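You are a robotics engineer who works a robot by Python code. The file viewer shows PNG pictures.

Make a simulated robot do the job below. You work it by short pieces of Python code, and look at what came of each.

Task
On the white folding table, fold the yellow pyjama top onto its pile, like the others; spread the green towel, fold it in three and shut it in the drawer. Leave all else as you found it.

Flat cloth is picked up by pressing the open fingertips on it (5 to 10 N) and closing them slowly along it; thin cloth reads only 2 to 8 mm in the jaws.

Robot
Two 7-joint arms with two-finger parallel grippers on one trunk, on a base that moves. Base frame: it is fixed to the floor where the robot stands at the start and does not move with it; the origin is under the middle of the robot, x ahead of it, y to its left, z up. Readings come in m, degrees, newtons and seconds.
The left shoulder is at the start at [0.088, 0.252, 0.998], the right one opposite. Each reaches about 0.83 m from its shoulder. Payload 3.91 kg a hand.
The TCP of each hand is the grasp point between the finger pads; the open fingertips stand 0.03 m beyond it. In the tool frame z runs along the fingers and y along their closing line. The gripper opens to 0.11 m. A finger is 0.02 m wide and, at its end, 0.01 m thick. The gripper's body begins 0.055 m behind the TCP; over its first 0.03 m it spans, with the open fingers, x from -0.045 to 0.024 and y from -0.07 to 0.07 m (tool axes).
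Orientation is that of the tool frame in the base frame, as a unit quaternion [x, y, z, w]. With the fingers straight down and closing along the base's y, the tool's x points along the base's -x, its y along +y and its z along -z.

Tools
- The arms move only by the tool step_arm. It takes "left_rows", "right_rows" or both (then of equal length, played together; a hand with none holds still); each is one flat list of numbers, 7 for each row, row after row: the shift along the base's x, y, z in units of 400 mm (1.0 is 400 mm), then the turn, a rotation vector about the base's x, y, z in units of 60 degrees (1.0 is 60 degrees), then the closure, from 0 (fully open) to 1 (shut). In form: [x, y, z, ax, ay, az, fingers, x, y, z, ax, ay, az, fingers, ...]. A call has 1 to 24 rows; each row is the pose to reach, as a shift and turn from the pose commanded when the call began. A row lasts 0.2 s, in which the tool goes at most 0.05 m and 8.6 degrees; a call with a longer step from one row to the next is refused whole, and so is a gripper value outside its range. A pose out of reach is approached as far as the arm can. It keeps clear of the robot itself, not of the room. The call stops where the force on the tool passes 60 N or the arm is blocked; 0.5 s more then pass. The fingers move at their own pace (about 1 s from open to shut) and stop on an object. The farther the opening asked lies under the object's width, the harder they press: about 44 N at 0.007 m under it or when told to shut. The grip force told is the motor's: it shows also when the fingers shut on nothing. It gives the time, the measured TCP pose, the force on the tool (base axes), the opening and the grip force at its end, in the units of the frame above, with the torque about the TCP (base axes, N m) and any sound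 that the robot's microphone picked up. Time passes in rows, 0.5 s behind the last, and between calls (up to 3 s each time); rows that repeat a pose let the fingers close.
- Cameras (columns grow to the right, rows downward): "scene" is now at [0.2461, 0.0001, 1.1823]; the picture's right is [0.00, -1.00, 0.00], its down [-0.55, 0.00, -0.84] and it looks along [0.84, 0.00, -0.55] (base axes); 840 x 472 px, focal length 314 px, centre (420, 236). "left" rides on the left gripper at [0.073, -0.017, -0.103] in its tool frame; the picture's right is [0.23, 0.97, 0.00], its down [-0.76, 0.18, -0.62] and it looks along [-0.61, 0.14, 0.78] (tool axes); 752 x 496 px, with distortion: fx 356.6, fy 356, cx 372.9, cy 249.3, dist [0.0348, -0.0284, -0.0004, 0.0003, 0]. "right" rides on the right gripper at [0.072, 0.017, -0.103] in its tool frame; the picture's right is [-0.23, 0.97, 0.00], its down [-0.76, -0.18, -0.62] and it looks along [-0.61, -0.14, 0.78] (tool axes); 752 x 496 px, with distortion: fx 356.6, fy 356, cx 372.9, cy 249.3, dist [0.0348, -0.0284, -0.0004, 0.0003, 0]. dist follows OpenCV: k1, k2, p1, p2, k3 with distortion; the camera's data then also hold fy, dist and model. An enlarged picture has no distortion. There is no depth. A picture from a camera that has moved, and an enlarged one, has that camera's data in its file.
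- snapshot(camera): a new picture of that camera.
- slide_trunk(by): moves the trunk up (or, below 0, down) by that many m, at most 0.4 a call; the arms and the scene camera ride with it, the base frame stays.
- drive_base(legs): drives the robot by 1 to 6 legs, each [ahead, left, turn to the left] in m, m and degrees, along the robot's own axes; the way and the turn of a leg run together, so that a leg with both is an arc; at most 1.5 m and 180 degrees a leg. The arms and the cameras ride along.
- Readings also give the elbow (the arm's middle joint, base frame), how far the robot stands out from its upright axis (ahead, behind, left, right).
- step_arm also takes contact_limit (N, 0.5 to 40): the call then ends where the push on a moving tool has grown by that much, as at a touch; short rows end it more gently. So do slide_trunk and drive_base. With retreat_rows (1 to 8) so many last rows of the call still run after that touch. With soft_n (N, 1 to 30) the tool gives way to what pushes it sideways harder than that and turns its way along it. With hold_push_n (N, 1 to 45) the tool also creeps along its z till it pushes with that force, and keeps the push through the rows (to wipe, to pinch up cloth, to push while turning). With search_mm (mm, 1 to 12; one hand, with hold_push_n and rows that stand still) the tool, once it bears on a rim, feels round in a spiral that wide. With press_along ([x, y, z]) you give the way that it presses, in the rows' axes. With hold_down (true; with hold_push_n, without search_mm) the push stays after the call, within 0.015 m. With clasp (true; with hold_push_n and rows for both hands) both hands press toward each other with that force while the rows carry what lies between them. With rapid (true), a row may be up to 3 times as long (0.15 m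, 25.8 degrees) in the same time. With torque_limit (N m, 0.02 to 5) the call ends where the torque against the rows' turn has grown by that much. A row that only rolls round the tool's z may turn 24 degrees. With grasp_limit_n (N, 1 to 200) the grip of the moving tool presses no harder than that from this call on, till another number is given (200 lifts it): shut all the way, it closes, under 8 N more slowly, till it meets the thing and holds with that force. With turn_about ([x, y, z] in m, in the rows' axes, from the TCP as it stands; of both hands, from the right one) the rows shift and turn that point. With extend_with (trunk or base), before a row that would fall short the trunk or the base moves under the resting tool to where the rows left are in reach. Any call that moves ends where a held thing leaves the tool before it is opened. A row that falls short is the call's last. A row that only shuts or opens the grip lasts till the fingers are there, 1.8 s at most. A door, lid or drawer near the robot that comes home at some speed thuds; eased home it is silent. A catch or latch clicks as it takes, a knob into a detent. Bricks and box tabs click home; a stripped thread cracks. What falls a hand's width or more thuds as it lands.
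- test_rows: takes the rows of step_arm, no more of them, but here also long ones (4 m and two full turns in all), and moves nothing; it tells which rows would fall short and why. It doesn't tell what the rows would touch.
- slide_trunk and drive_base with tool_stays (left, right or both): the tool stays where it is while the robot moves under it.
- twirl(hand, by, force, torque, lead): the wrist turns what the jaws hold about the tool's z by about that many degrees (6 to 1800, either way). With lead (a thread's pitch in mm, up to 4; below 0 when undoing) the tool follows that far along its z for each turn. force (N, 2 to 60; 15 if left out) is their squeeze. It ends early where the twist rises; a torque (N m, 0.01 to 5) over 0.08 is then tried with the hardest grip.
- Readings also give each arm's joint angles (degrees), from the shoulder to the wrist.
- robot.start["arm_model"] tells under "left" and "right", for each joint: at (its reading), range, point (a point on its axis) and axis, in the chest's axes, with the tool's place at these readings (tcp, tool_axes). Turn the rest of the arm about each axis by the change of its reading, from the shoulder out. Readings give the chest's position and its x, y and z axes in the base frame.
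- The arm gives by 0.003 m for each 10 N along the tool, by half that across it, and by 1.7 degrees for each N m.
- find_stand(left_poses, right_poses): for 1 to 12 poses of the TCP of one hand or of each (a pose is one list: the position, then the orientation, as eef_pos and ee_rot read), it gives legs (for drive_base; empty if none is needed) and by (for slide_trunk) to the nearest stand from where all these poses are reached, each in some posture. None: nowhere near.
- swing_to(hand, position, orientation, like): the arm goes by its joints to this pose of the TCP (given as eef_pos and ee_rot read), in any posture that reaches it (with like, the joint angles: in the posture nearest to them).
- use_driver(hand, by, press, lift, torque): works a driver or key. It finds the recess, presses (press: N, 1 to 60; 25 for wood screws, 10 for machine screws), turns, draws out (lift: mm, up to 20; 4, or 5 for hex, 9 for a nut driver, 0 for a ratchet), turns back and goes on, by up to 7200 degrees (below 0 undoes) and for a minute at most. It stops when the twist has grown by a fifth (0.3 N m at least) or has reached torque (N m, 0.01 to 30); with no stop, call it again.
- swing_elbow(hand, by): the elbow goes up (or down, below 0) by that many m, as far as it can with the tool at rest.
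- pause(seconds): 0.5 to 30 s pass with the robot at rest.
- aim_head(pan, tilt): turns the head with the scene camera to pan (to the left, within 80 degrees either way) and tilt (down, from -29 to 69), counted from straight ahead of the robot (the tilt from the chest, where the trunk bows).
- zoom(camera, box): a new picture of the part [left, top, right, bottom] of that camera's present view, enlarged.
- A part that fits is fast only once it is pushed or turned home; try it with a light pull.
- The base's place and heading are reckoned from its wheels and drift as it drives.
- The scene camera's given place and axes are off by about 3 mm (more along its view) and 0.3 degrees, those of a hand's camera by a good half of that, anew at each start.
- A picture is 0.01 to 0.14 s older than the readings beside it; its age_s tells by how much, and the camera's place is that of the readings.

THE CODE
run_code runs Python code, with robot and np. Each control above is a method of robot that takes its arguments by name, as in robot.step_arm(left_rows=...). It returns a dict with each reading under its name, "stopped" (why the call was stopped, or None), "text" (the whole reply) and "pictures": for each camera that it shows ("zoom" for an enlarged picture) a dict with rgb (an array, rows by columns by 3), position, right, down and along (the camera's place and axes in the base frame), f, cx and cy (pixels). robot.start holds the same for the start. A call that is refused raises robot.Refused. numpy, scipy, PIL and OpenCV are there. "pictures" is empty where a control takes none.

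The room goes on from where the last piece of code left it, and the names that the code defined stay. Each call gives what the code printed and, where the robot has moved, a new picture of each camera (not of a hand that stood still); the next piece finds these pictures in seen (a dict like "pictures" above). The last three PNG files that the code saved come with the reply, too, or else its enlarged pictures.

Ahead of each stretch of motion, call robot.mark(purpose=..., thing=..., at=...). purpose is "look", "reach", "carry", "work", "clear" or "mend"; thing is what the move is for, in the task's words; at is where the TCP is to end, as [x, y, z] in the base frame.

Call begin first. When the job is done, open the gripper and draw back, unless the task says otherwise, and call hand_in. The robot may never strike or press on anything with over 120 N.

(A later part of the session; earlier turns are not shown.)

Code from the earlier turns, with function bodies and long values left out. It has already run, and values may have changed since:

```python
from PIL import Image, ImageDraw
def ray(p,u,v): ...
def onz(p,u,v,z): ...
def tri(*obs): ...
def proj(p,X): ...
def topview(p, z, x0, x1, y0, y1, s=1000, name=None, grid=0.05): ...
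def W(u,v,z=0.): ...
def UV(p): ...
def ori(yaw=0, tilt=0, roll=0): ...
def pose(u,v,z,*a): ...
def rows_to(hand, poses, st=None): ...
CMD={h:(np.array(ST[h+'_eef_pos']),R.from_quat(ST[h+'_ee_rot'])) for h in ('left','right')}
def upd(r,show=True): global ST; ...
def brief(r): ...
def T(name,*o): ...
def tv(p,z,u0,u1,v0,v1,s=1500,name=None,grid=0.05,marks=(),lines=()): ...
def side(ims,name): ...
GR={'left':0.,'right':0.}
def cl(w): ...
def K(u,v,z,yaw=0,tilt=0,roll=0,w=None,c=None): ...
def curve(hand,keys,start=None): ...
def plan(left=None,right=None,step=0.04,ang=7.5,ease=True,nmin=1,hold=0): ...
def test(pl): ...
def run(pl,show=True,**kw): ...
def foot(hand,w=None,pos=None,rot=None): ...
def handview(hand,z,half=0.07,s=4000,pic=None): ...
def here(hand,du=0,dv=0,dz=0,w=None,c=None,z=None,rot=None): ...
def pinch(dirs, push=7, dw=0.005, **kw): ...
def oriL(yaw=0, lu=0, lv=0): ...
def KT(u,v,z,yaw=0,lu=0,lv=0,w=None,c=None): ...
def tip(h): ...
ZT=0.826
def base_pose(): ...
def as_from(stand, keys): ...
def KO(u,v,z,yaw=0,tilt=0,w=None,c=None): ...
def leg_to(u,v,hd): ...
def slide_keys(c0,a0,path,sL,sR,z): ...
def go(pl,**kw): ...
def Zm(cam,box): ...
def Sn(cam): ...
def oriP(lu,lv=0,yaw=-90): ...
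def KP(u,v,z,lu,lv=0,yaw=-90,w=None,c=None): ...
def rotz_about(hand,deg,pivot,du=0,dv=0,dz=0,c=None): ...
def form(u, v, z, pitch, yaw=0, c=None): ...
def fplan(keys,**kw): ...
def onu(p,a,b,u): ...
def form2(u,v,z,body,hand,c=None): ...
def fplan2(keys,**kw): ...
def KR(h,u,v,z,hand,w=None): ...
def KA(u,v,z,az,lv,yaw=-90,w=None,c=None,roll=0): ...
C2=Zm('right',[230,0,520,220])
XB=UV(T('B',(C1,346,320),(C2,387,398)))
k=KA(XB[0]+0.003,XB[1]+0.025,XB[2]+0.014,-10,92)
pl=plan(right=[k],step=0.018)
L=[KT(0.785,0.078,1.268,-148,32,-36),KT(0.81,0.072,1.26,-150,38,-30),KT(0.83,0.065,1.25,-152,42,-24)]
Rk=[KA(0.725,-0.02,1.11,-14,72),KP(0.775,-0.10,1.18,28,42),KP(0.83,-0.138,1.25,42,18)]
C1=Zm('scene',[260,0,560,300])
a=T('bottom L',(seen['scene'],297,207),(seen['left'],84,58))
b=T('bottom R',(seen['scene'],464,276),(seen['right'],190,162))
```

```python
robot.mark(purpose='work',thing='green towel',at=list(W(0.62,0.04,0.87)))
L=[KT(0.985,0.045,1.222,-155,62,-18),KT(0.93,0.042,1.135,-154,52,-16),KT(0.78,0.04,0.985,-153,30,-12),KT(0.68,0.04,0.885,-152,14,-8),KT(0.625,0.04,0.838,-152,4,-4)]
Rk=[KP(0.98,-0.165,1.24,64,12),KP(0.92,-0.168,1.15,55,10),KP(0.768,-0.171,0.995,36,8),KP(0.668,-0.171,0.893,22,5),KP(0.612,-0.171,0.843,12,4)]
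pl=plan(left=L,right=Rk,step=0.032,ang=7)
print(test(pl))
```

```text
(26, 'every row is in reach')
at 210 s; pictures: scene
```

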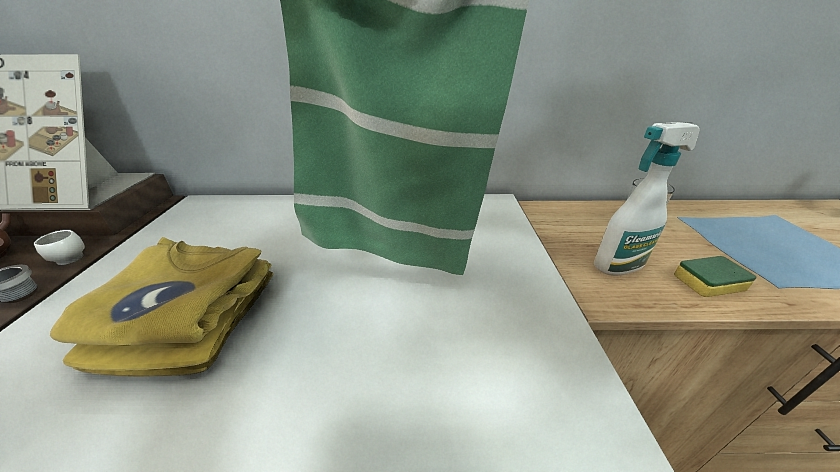

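```python
r=upd(robot.aim_head(pan=0,tilt=52),False);print(r['head pan, tilt'])
L=[KT(0.985,0.045,1.222,-155,62,-18),KT(0.925,0.042,1.145,-154,52,-16),KT(0.778,0.04,1.0,-153,30,-12),KT(0.678,0.04,0.893,-152,14,-8),KT(0.625,0.04,0.838,-152,4,-4)]
Rk=[KP(0.98,-0.165,1.24,64,12),KP(0.915,-0.168,1.16,55,10),KP(0.766,-0.171,1.01,36,8),KP(0.666,-0.171,0.90,22,5),KP(0.612,-0.171,0.843,12,4)]
pl=plan(left=L,right=Rk,step=0.036,ang=7.5)
print(len(pl['left']))
r=go(pl)
```

```text
[0.0, 52.0]
23
t 216.0 stopped: None base [0.2164, -0.0081, 6.2]
  left uv [0.6222 0.0415 0.8674] F [0.1, -0.6, 0.3] w 0.0042 g 43.7 q [127.8, 31.3, -81.5, 124.9, 92.6, -93.3, -57.4]
  right uv [ 0.606  -0.1726  0.8723] F [0.2, -0.5, 0.2] w 0.0026 g 44.6 q [135.4, 42.5, -87.6, 136.7, -90.8, 87.9, 2.9]
  extra {"left joints allow a turn about the tool's z of": [110.0, -230.0], "right joints allow a turn about the tool's z of": [170.0, -170.0]}
at 216 s; pictures: scene, right, left
```

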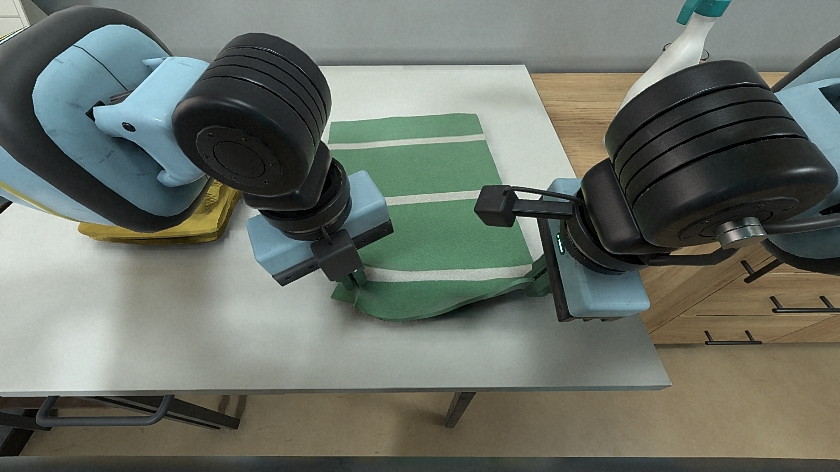

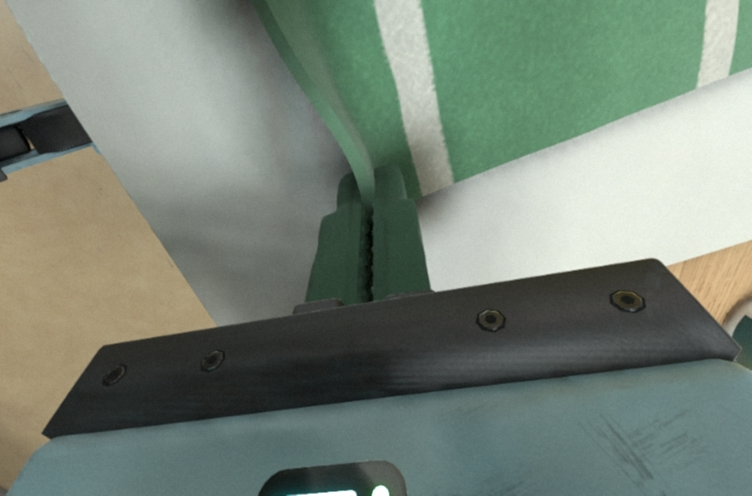

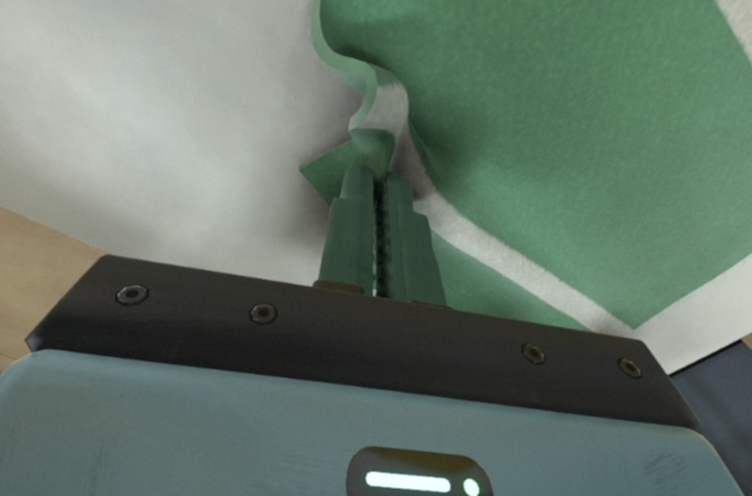

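```python
robot.mark(purpose='clear',thing='green towel',at=list(W(0.80,0.07,0.97)))
pl={'left':[here('left',-0.002,0.004,-0.002,w=0.02),here('left',-0.005,0.012,-0.001,w=0.04),here('left',-0.005,0.014,0.012,w=0.04)],
    'right':[here('right',-0.001,0,0.002,w=0.02),here('right',-0.004,0,0.008,w=0.04),here('right',-0.005,0,0.022,w=0.04)]}
GR['left']=GR['right']=cl(0.04)
s0={h:CMD[h] for h in CMD}
for h in pl: CMD[h]=pl[h][-1][:2]
p2=plan(left=[KT(0.66,0.065,0.915,-140,8,-8),KT(0.80,0.075,0.95,-95,18,-12,w=0.036)],right=[KP(0.645,-0.18,0.925,12,4),KT(0.80,-0.19,0.95,-105,18,8,w=0.036)],step=0.04)
CMD.update(s0)
r=go({h:pl[h]+p2[h] for h in pl})
a=Zm('scene',[250,90,610,350])
tv(a,0.828,0.50,1.06,-0.30,0.22,1600,'m.png')
```

```text
t 219.1 stopped: None base [0.2164, -0.0081, 6.2]
  left uv [0.7915 0.0814 0.9784] F [-0.1, -1.0, 0.2] w 0.0372 g 0.0 q [134.6, 34.3, -75.6, 97.9, 88.9, -89.5, -30.1]
  right uv [ 0.7911 -0.1943  0.9783] F [0.1, -0.5, 0.4] w 0.0367 g 0.0 q [139.3, 37.2, -81.8, 97.6, -88.5, 88.9, -14.2]
  extra {"left joints allow a turn about the tool's z of": [140.0, -200.0], "right joints allow a turn about the tool's z of": [180.0, -150.0]}
at 219 s; pictures: scene, right, left, m.png
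```

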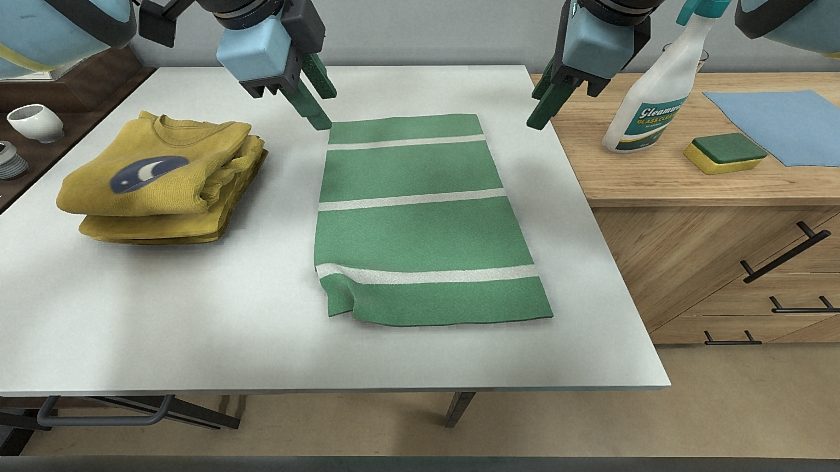

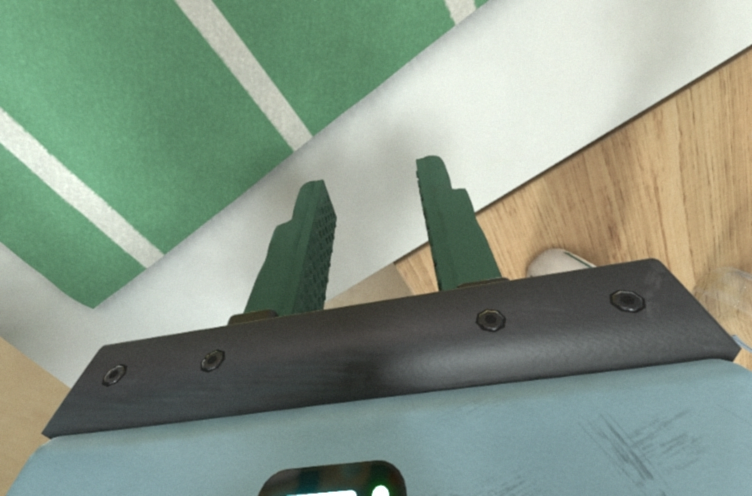

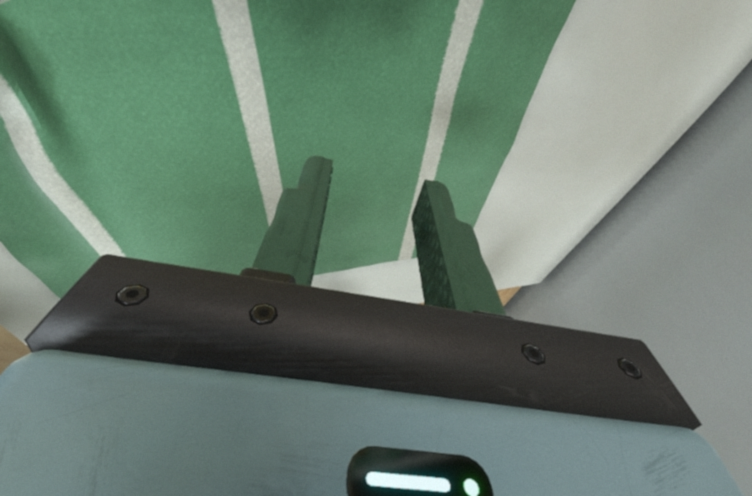

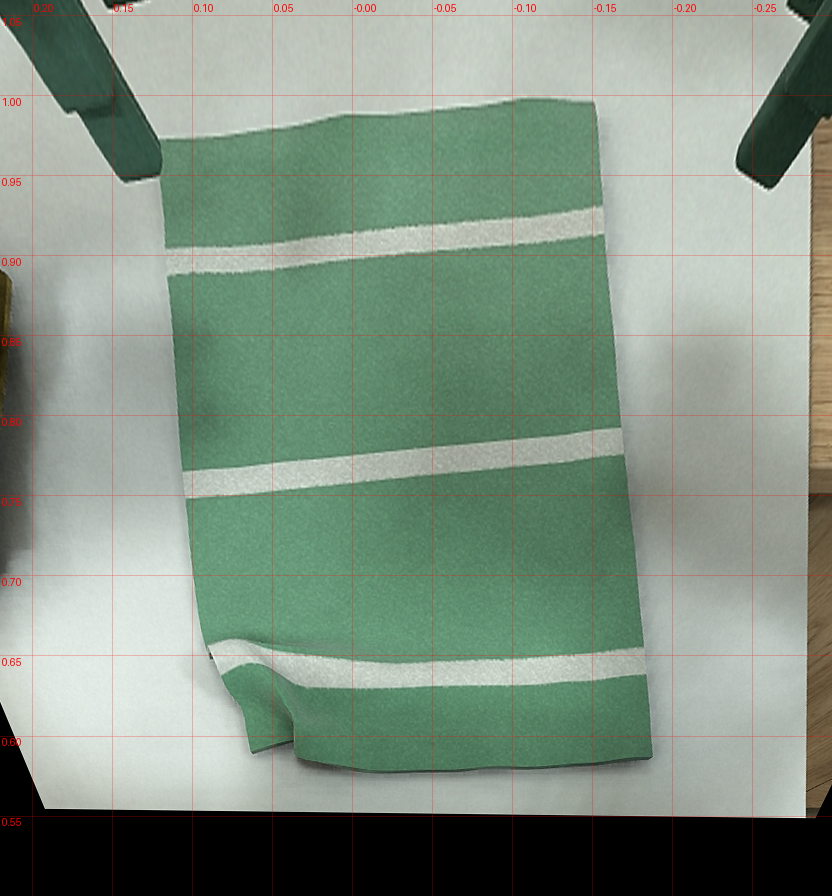

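```python
robot.mark(purpose='work',thing='green towel',at=list(W(0.602,0.049,0.858)))
pl=plan(left=[KT(0.66,0.05,0.915,-130,5,-3,w=0.046),KT(0.614,0.033,0.868,-144,0,0),KT(0.614,0.033,0.836,-144,0,0)],
        right=[KT(0.70,-0.18,0.945,-70,8,4,w=0.034),KT(0.63,-0.166,0.925,-40,0,0),KT(0.618,-0.163,0.915,-30,0,0)],step=0.04)
r=go(pl,show=False)
r=run({'left':[here('left',dz=-0.003)]*3},hold_push_n=4)
if 2<r['left_wrist_force'][2]<10:
    n=6;L=[here('left',-0.58*0.019*i/n,0.81*0.019*i/n,w=0.046+0.038*i/n) for i in range(1,n+1)]
    r=run({'left':L},hold_push_n=3.5)
    robot.mark(purpose='clear',thing='green towel',at=list(W(0.59,0.06,0.915)))
    r=go(plan(left=[here('left',dz=0.03),KT(0.588,0.06,0.885,-140,w=0.034)],step=0.03))
a=Zm('scene',[250,90,610,350])
tv(a,0.828,0.50,1.06,-0.30,0.22,1600,'m.png')
```

```text
t 223.0 stopped: None base [0.2164, -0.0081, 6.2]
  left uv [0.6141 0.0327 0.8591] F [0.1, -0.7, 0.3] w 0.0442 g 0.2 q [128.1, 27.3, -83.5, 121.8, 95.9, -95.5, -48.2]
  right uv [ 0.618  -0.1632  0.9449] F [0.3, -0.5, 0.1] w 0.0338 g 0.1 q [138.0, 35.7, -78.3, 120.9, -71.5, 100.8, -62.6]
  extra {'left_mean force': [0.19, -0.47, 0.25], 'right_mean force': [0.36, -0.69, 0.17], "left joints allow a turn about the tool's z of": [120.0, -220.0]}
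at 223 s; pictures: scene, right, left, m.png
```

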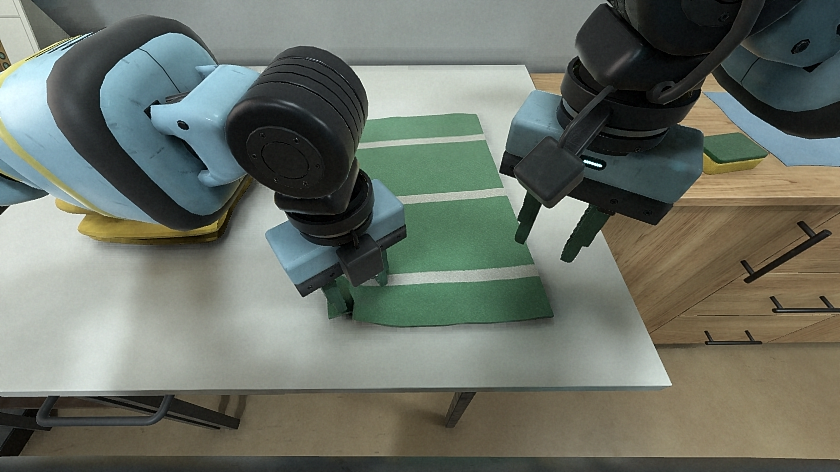

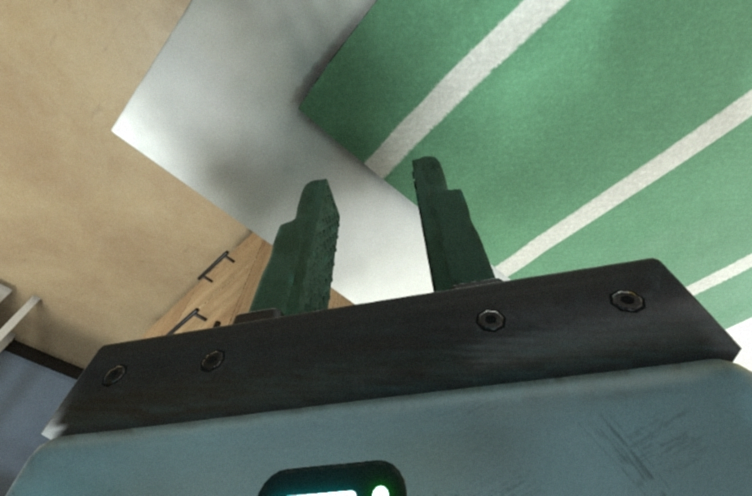

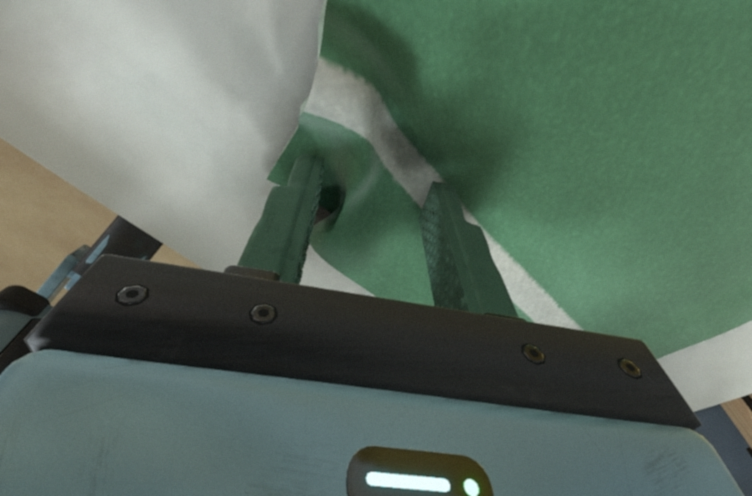

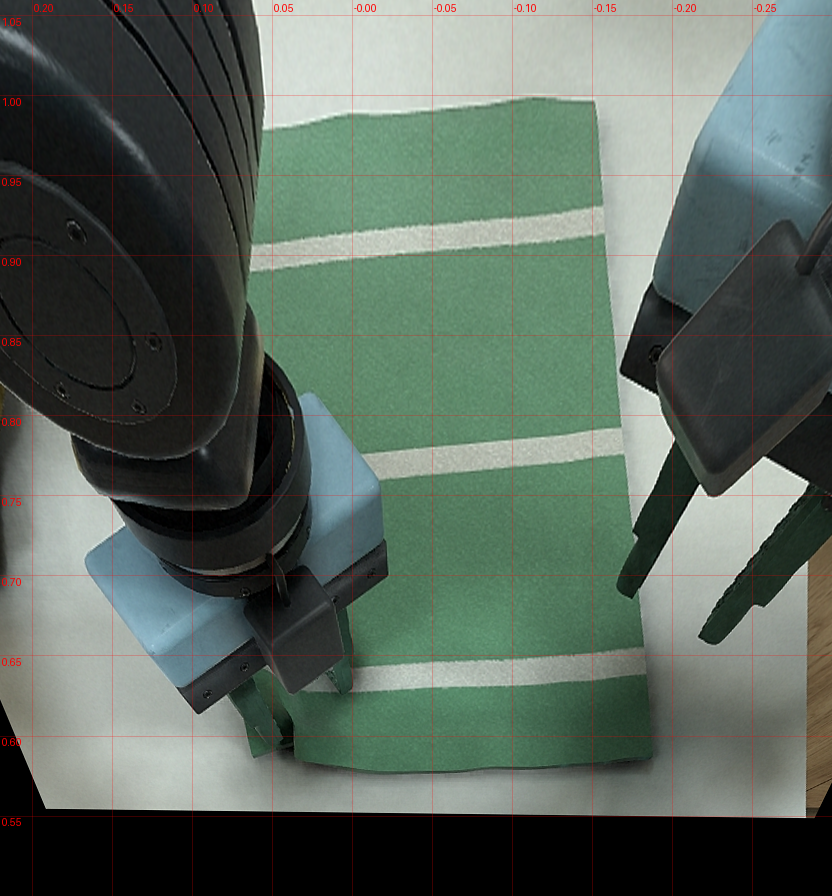

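```python
r=run({'left':[here('left',dz=-0.003)]*3},hold_push_n=4)
if 2<r['left_wrist_force'][2]<10:
    n=5;L=[here('left',-0.58*0.019*i/n,0.81*0.019*i/n,w=0.046+0.038*i/n) for i in range(1,n+1)]
    r=run({'left':L},hold_push_n=3.5)
    robot.mark(purpose='clear',thing='green towel',at=list(W(0.59,0.06,0.925)))
    r=go(plan(left=[here('left',dz=0.03),KT(0.588,0.06,0.895,-140,w=0.034)],step=0.03))
a=Zm('scene',[250,90,610,350])
tv(a,0.828,0.50,1.06,-0.30,0.22,1600,'m.png')
```

```text
t 224.1 stopped: None base [0.2165, -0.0081, 6.2]
  left uv [0.6142 0.0326 0.8572] F [0.1, 0.0, 5.0] w 0.0442 g 0.0 q [127.8, 27.4, -83.6, 121.9, 95.5, -95.3, -48.2]
  right uv [ 0.6177 -0.1633  0.9449] F [0.3, -0.8, 0.0] w 0.0338 g 0.1 q [138.0, 35.7, -78.3, 120.9, -71.5, 100.8, -62.6]
  extra {'left_mean force': [0.06, -0.47, 6.09], 'right_mean force': [0.39, -0.69, 0.12], "left joints allow a turn about the tool's z of": [120.0, -220.0]}
t 225.4 stopped: None base [0.2164, -0.0081, 6.2]
  left uv [0.6029 0.048  0.8573] F [0.5, -1.5, 2.6] w 0.0837 g 0.0 q [127.7, 30.2, -83.1, 125.7, 95.8, -95.5, -47.7]
  right uv [ 0.6178 -0.1631  0.945 ] F [0.2, -0.7, 0.1] w 0.0338 g 0.2 q [138.0, 35.7, -78.3, 120.9, -71.5, 100.8, -62.6]
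  extra {"left joints allow a turn about the tool's z of": [120.0, -220.0]}
t 227.0 stopped: None base [0.2165, -0.0081, 6.2]
  left uv [0.5876 0.0606 0.9238] F [0.2, -0.4, 0.0] w 0.0335 g 0.0 q [133.9, 31.6, -76.1, 126.4, 106.6, -100.3, -42.3]
  right uv [ 0.6178 -0.1631  0.945 ] F [0.3, -0.6, 0.1] w 0.0338 g 0.1 q [138.0, 35.7, -78.3, 120.9, -71.5, 100.8, -62.5]
  extra {"left joints allow a turn about the tool's z of": [130.0, -220.0]}
at 227 s; pictures: scene, left, m.png
```

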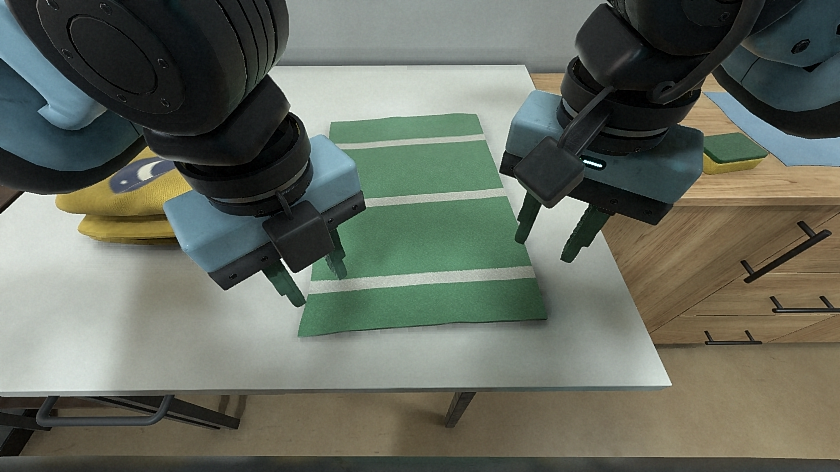

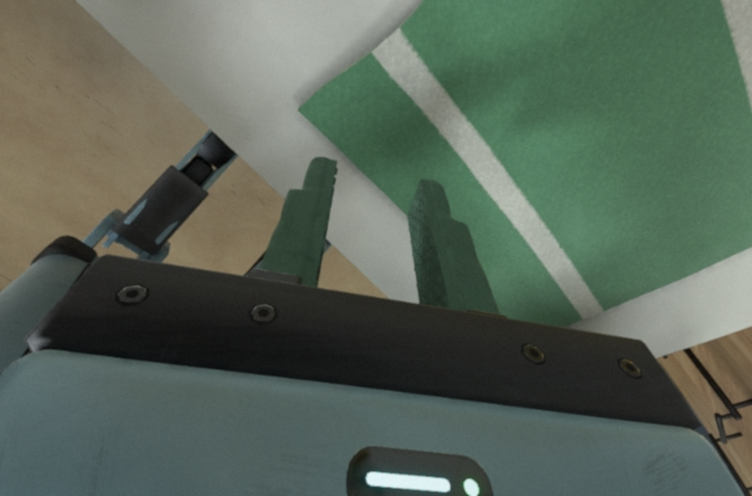

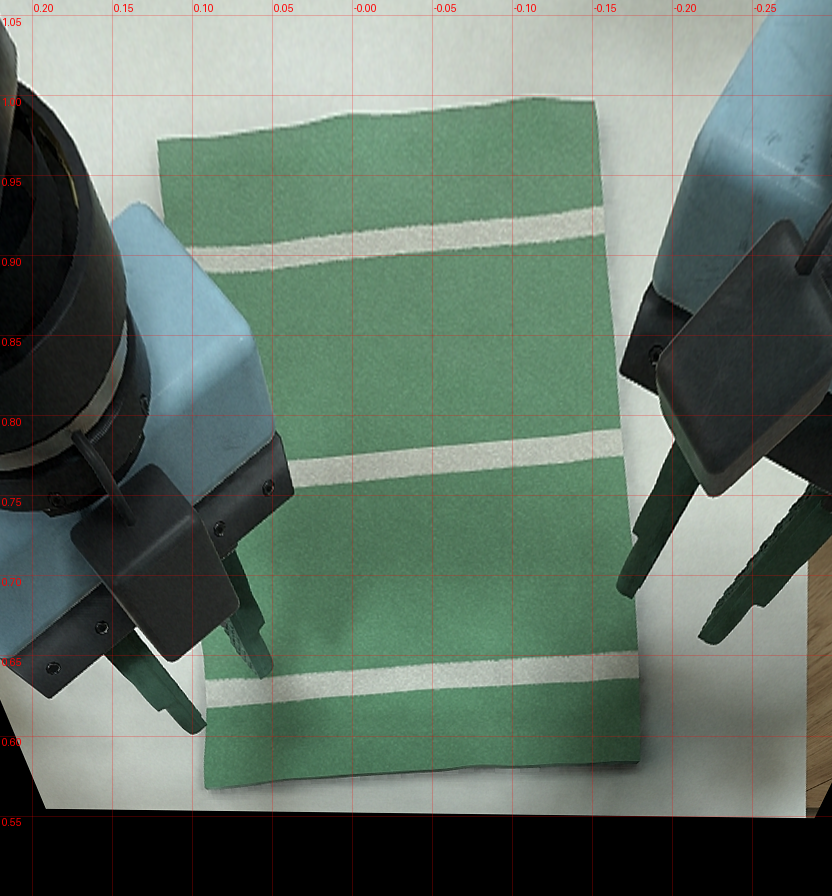

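```python
TO=np.array([0.5765,-0.044]);TA=4.0
def TWf(a,b):
    c,s=np.cos(np.radians(TA)),np.sin(np.radians(TA));return TO+np.array([a*c-b*s,a*s+b*c])
def KW(a,b,h,yaw,lu=0,lv=0,w=None,c=None):
    p=TWf(a,b);return KT(p[0],p[1],ZT+h,yaw+TA,lu,lv,w=w,c=c)
robot.mark(purpose='reach',thing='green towel',at=list(W(*TWf(0.0245,0.108),0.857)))
pl=plan(left=[KW(0.0245,0.108,0.035,-144,w=0.034),KW(0.0245,0.108,0.008,-144)],right=[KW(0.0245,-0.108,0.04,-36,w=0.034),KW(0.0245,-0.108,0.008,-36)],step=0.03)
r=go(pl,show=False)
side([handview(h,0.828,pic=Sn(h)) for h in('left','right')],'hv.png')
```

```text
at 228 s; pictures: scene, right, left, hv.png
```

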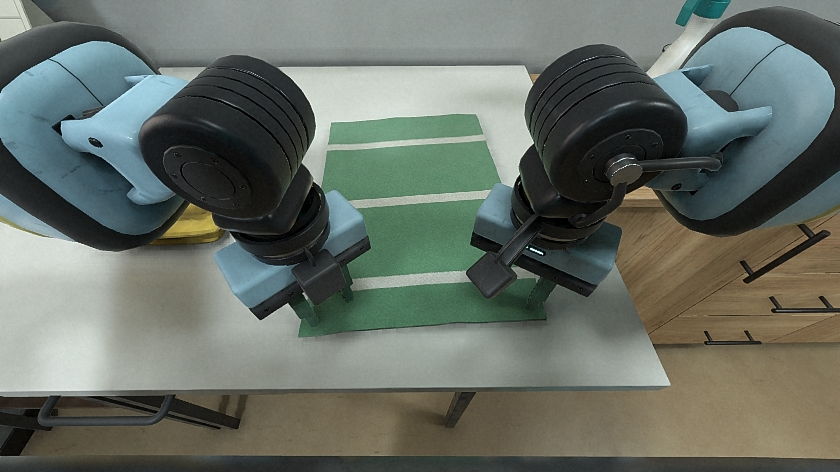

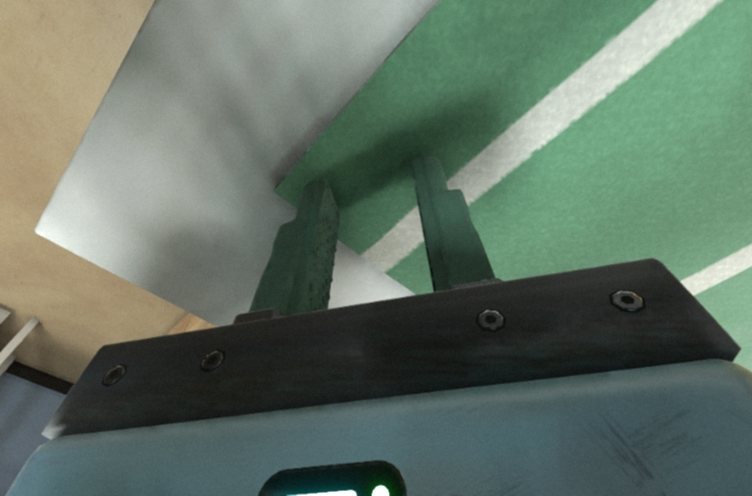

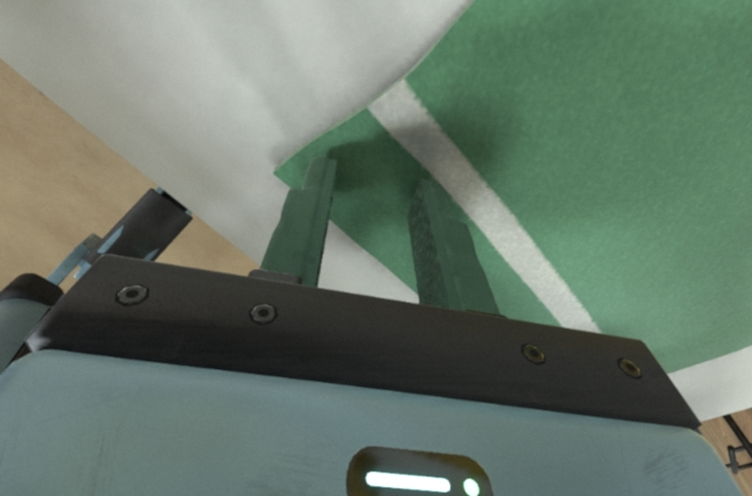

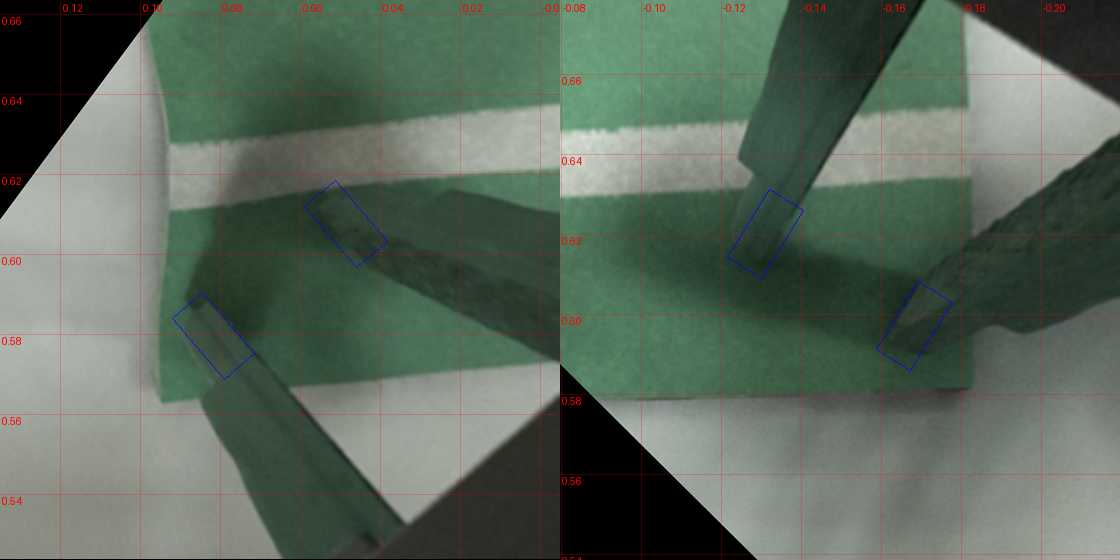

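```python
pl={'left':[here('left',-0.005,0.003,-0.003)]+[here('left',-0.005,0.003,-0.0065)]*3,
    'right':[here('right',-0.004,-0.004,-0.003)]+[here('right',-0.004,-0.004,-0.0065)]*3}
r=run(pl,hold_push_n=7)
if all(3<r[h+'_wrist_force'][2]<13 for h in('left','right')):
    robot.mark(purpose='work',thing='green towel',at=list(W(*TWf(0.028,0.102),0.857)))
    r=pinch({'left':(0.013*0.65,-0.013*0.76),'right':(0.013*.53,0.013*.85)},dw=0.007)
print(tip('left'),tip('right'))
```

```text
t 229.4 stopped: None base [0.2165, -0.0081, 6.2]
  left uv [0.5885 0.0677 0.8565] F [0.0, -2.3, 10.1] w 0.0335 g 0.1 q [127.0, 34.2, -82.6, 130.3, 96.0, -95.2, -42.5]
  right uv [ 0.6039 -0.1531  0.8572] F [1.5, 1.2, 7.4] w 0.0338 g 0.0 q [129.8, 35.7, -85.7, 127.6, -83.5, 93.2, -56.9]
  extra {'left_mean force': [0.16, -2.03, 10.15], 'right_mean force': [1.03, 1.1, 10.47], "left joints allow a turn about the tool's z of": [130.0, -220.0], "right joints allow a turn about the tool's z of": [230.0, -110.0]}
t 231.0 stopped: None base [0.2164, -0.0081, 6.2]
  left uv [0.5957 0.0592 0.8567] F [-1.9, 1.2, 6.8] w 0.0052 g 6.0 q [127.0, 32.3, -82.7, 127.8, 96.1, -95.6, -43.1]
  right uv [ 0.6101 -0.143   0.8573] F [-0.3, -2.7, 7.3] w 0.0 g 31.8 q [129.7, 33.4, -85.8, 125.4, -83.6, 93.6, -56.9]
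  extra {'left_mean force': [-1.78, 1.26, 7.01], 'right_mean force': [-0.56, -2.94, 6.57], "left joints allow a turn about the tool's z of": [130.0, -220.0], "right joints allow a turn about the tool's z of": [230.0, -110.0]}
[0.5956 0.0592 0.8267] [ 0.6102 -0.1431  0.8273]
at 231 s; pictures: scene, right, left
```

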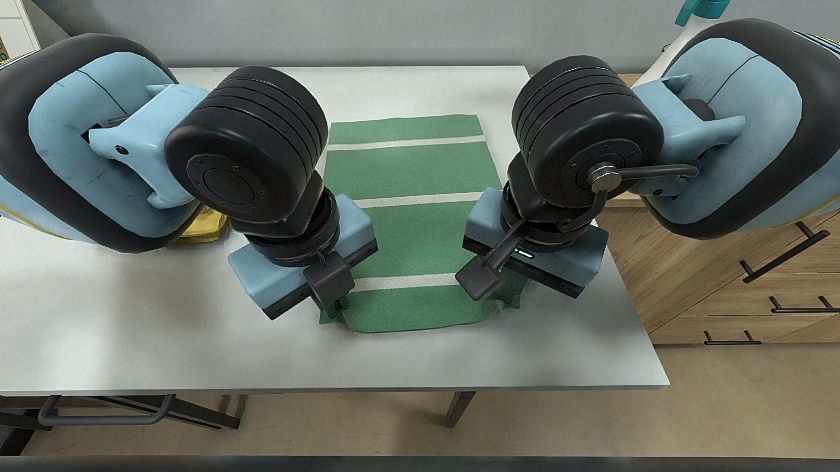

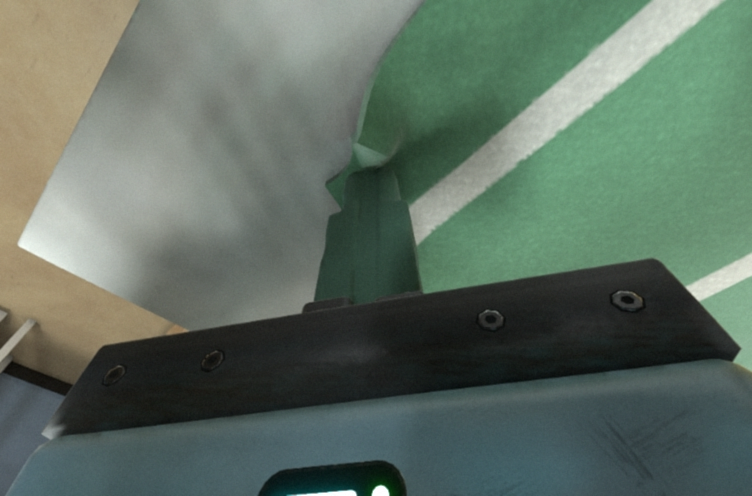

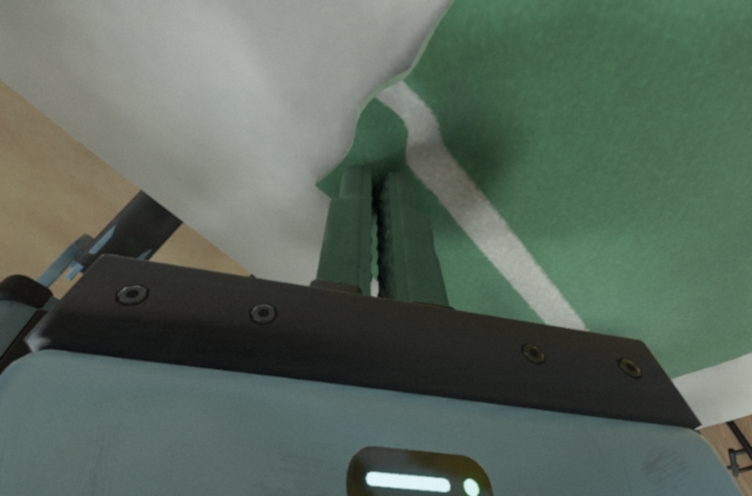

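```python
def tw_of(p):
    c,s=np.cos(np.radians(TA)),np.sin(np.radians(TA));d=np.array(p[:2])-TO;return np.array([d[0]*c+d[1]*s,-d[0]*s+d[1]*c])
gL,gR=tw_of(tip('left')),tw_of(tip('right'));print(gL,gR)
robot.mark(purpose='work',thing='green towel',at=list(W(*TWf(0.038,0.102),0.88)))
r=go(plan(left=[KW(gL[0]+0.012,gL[1],0.024,-140)],right=[KW(gR[0]+0.012,gR[1],0.024,-40)],step=0.012,ease=False))
C1=Zm('right',[280,80,460,240]);C2=Zm('left',[280,80,460,240])
side([Image.fromarray(C1['rgb']),Image.fromarray(C2['rgb'])],'hv.png')
```

```text
[0.0263 0.1017] [ 0.0267 -0.1012]
t 232.0 stopped: None base [0.2165, -0.0081, 6.2]
  left uv [0.6086 0.0588 0.8776] F [0.1, -0.5, -0.1] w 0.0052 g 5.7 q [128.9, 32.0, -80.9, 124.8, 98.7, -97.3, -41.7]
  right uv [ 0.623  -0.1423  0.8777] F [0.0, -0.7, 0.0] w 0.0 g 31.7 q [131.4, 33.1, -84.0, 122.3, -81.1, 94.9, -54.7]
  extra {"left joints allow a turn about the tool's z of": [130.0, -220.0], "right joints allow a turn about the tool's z of": [230.0, -110.0]}
at 232 s; pictures: scene, right, left, hv.png
```

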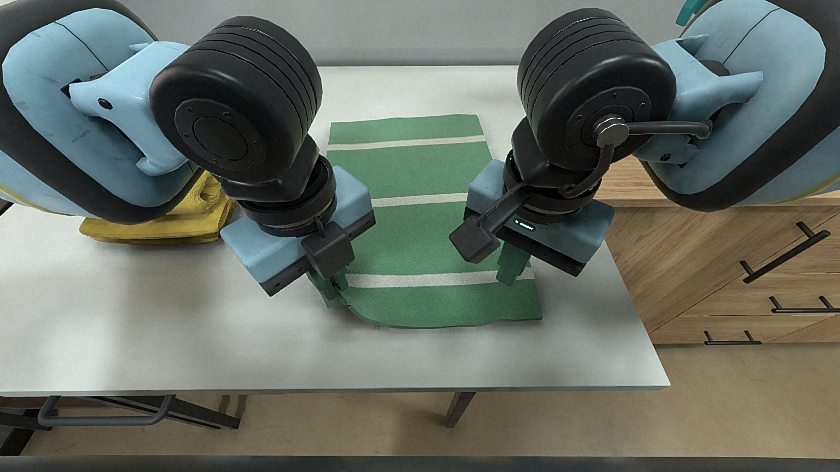

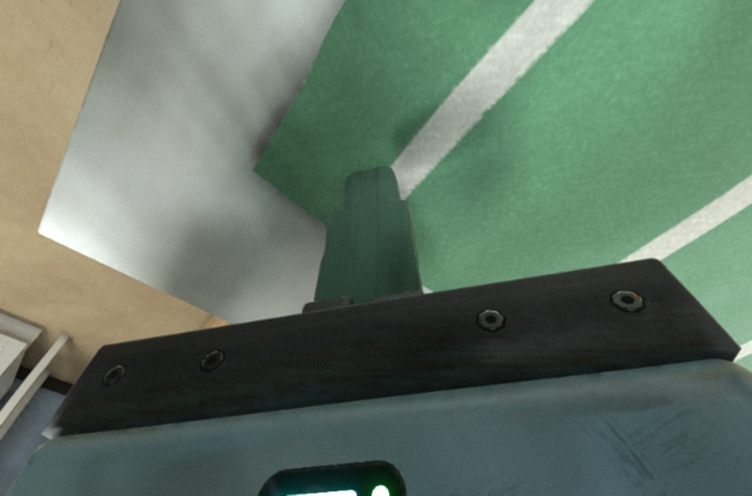

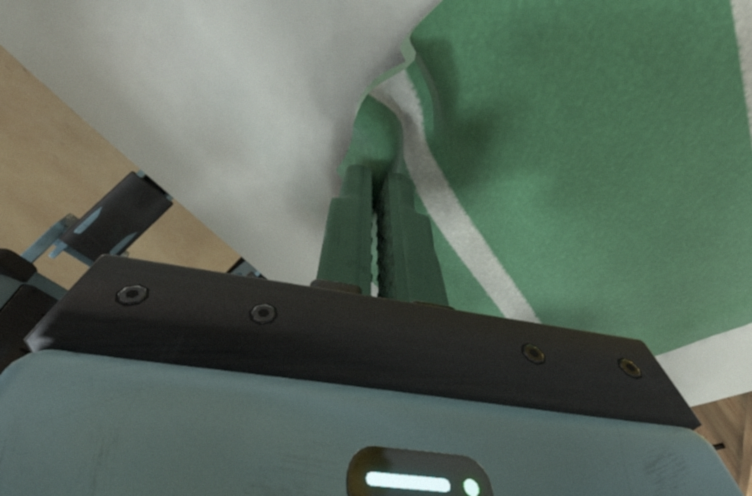

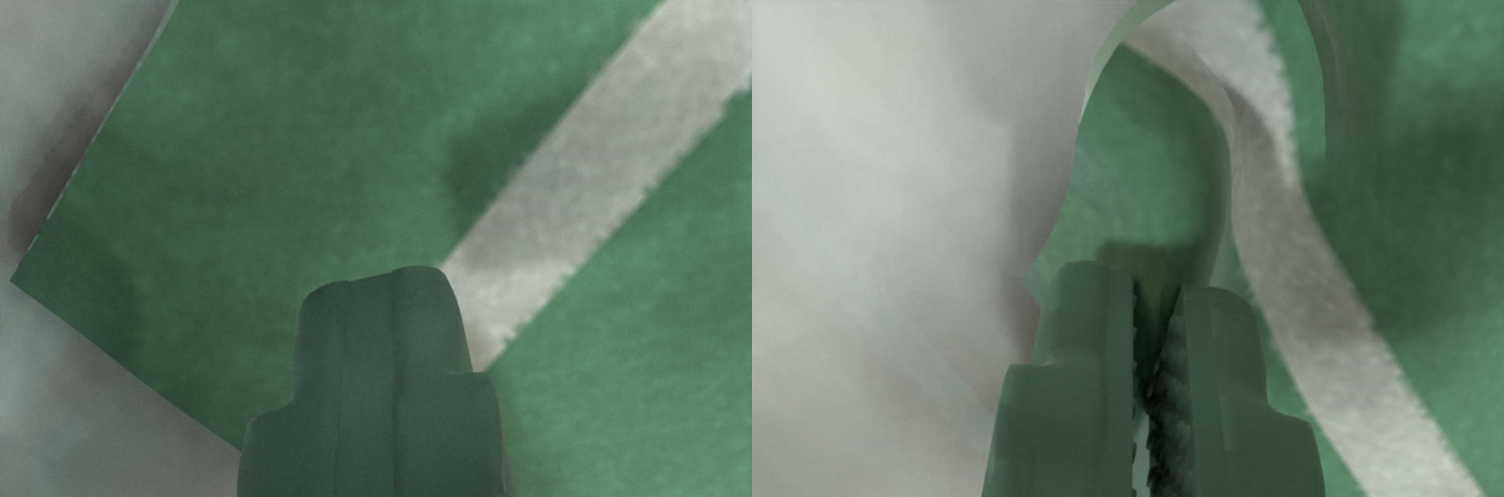

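```python
c=UV(onz(seen['right'],252,170,0.828));print(c)
d=np.array([0.58,0.815]);ctr=c[:2]+np.array([0.010,0.0095])+0.027*d
robot.mark(purpose='mend',thing='green towel',at=list(W(ctr[0],ctr[1],0.857)))
yaw=np.degrees(np.arctan2(-d[0],d[1]))
pl={'right':[KT(ctr[0]+0.005,ctr[1],0.848,yaw,w=0.025),KT(ctr[0],ctr[1],0.843,yaw,w=0.044),KT(ctr[0],ctr[1],0.834,yaw,w=0.044)]}
r=run(pl,show=False)
r=run({'right':[here('right',dz=-0.003)]+[here('right',dz=-0.0055)]*3},hold_push_n=7)
if 3<r['right_wrist_force'][2]<13:
    r=pinch({'right':tuple(0.016*d)},dw=0.004)
print(tip('right'))
```

```text
[ 0.5824 -0.1783  0.828 ]
t 233.9 stopped: None base [0.2164, -0.0081, 6.2]
  left uv [0.6082 0.0588 0.8773] F [-0.2, -0.4, 0.0] w 0.0052 g 5.5 q [128.9, 32.0, -81.0, 124.8, 98.7, -97.2, -41.7]
  right uv [ 0.6078 -0.1467  0.8571] F [-0.4, -1.7, 8.4] w 0.0445 g 0.1 q [129.1, 34.4, -85.0, 126.2, -83.5, 93.7, -53.2]
  extra {'left_mean force': [-0.16, -0.52, -0.06], 'right_mean force': [-0.1, -2.0, 10.61], "right joints allow a turn about the tool's z of": [230.0, -120.0]}
t 236.7 stopped: None base [0.2164, -0.0081, 6.2]
  left uv [0.6081 0.0596 0.8778] F [-0.2, -0.5, 0.0] w 0.0031 g 44.4 q [128.9, 32.2, -80.9, 125.0, 98.7, -97.3, -41.8]
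  right uv [ 0.6171 -0.1336  0.8577] F [-1.3, -3.3, 7.3] w 0.0031 g 28.2 q [129.0, 31.7, -85.1, 123.1, -83.8, 94.0, -53.5]
  extra {'left_mean force': [-0.05, -0.57, 0.01], 'right_mean force': [-1.48, -3.02, 7.07], "right joints allow a turn about the tool's z of": [230.0, -120.0]}
[ 0.617  -0.1336  0.8277]
at 237 s; pictures: scene, right
```

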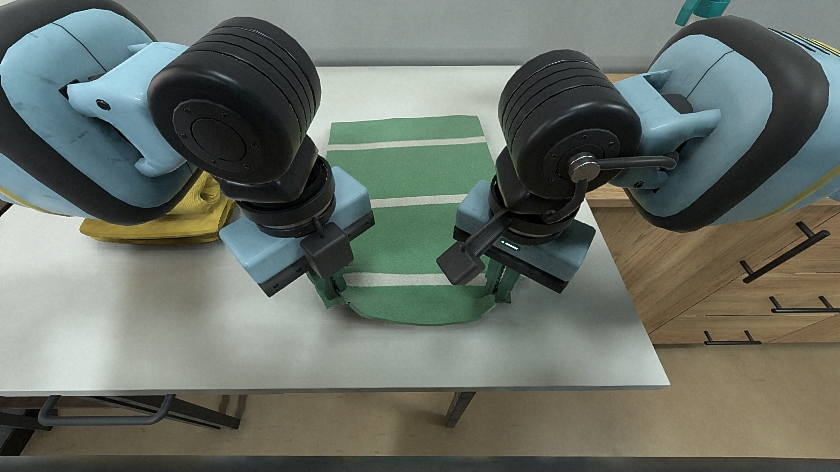

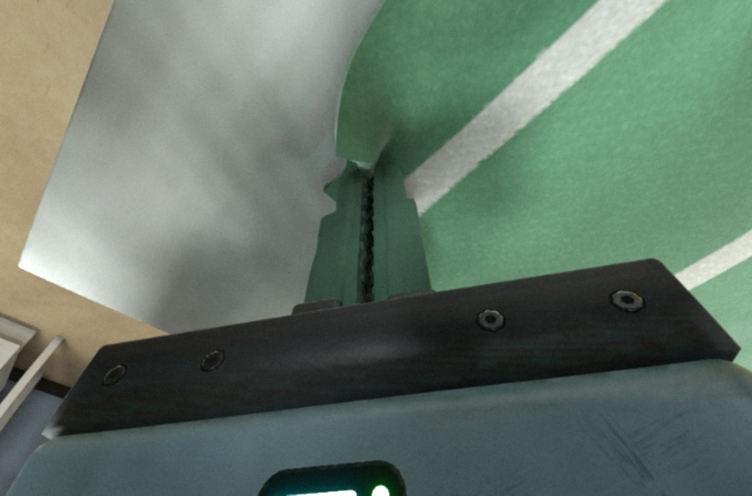

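```python
a=Zm('scene',[300,100,520,224])
import itertools
def green_mask(p):
    im=p['rgb'].astype(int);return ((im[...,1]-im[...,0])>18)&((im[...,1]-im[...,2])>8)
m=green_mask(a)
tops=[]
for x in range(150,660,60):
    y=np.argmax(m[:,x]);tops.append(tw_of(UV(onz(a,x+.5,y,0.828))))
print(np.array(tops))
far=float(np.median(np.array(tops)[:,0]));s1=far-0.278;print(far,s1)
gR=tw_of(tip('right'));print(gL,gR)
def foldkeys(g,s,b,yaws,sign=1,extra=0):
    r_=abs(s-g);out=[]
    for (x,h,lean),yw in zip(((0.42*r_,0.62*r_,4),(0.88*r_,0.95*r_,13),(1.36*r_,0.62*r_,26),(2*r_-0.024+extra,0.023,36)),yaws):
        out.append(KW(g+sign*x,b,h,yw,-sign*lean))
    return out
L=foldkeys(gL[0]+0.002,s1,gL[1],(-125,-98,-76,-60));Rk=foldkeys(gR[0],s1,gR[1],(-55,-82,-104,-120))
robot.mark(purpose='work',thing='green towel',at=list(W(*TWf(0.22,0.102),0.875)))
pl=plan(left=L,right=Rk,step=0.022,ang=7)
r=go(pl)
a=Zm('scene',[250,90,610,350])
```

```text
[[ 0.4073  0.1232]
 [ 0.4075  0.0939]
 [ 0.4086  0.0646]
 [ 0.4106  0.0349]
 [ 0.4117  0.0051]
 [ 0.4101 -0.0247]
 [ 0.4103 -0.0548]
 [ 0.4124 -0.0854]
 [ 0.4108 -0.1155]]
0.41034806216186165 0.13234806216186162
[0.0263 0.1017] [ 0.0342 -0.0923]
t 244.0 stopped: stopped in row 16 (right hand): the held thing left the tool; the commanded pose is now the measured one base [0.2164, -0.0081, 6.2]
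  left uv [0.7971 0.0721 0.874 ] F [0.0, -1.0, -0.3] w 0.0031 g 43.6 q [134.5, 5.8, -108.3, 40.6, 129.6, -114.8, -19.5]
  right uv [ 0.8009 -0.122   0.8679] F [0.0, -1.1, 0.4] w 0.0 g 33.5 q [136.8, -7.8, -137.8, 25.1, -25.3, 115.0, -38.7]
  extra {"left joints allow a turn about the tool's z of": [150.0, -200.0], "right joints allow a turn about the tool's z of": [210.0, -130.0], 'stopped in row 16 (right hand)': 'the held thing left the tool; the commanded pose is now the measured one'}
at 244 s; pictures: scene, right, left, 343_zoom.png, 346_zoom.png
```

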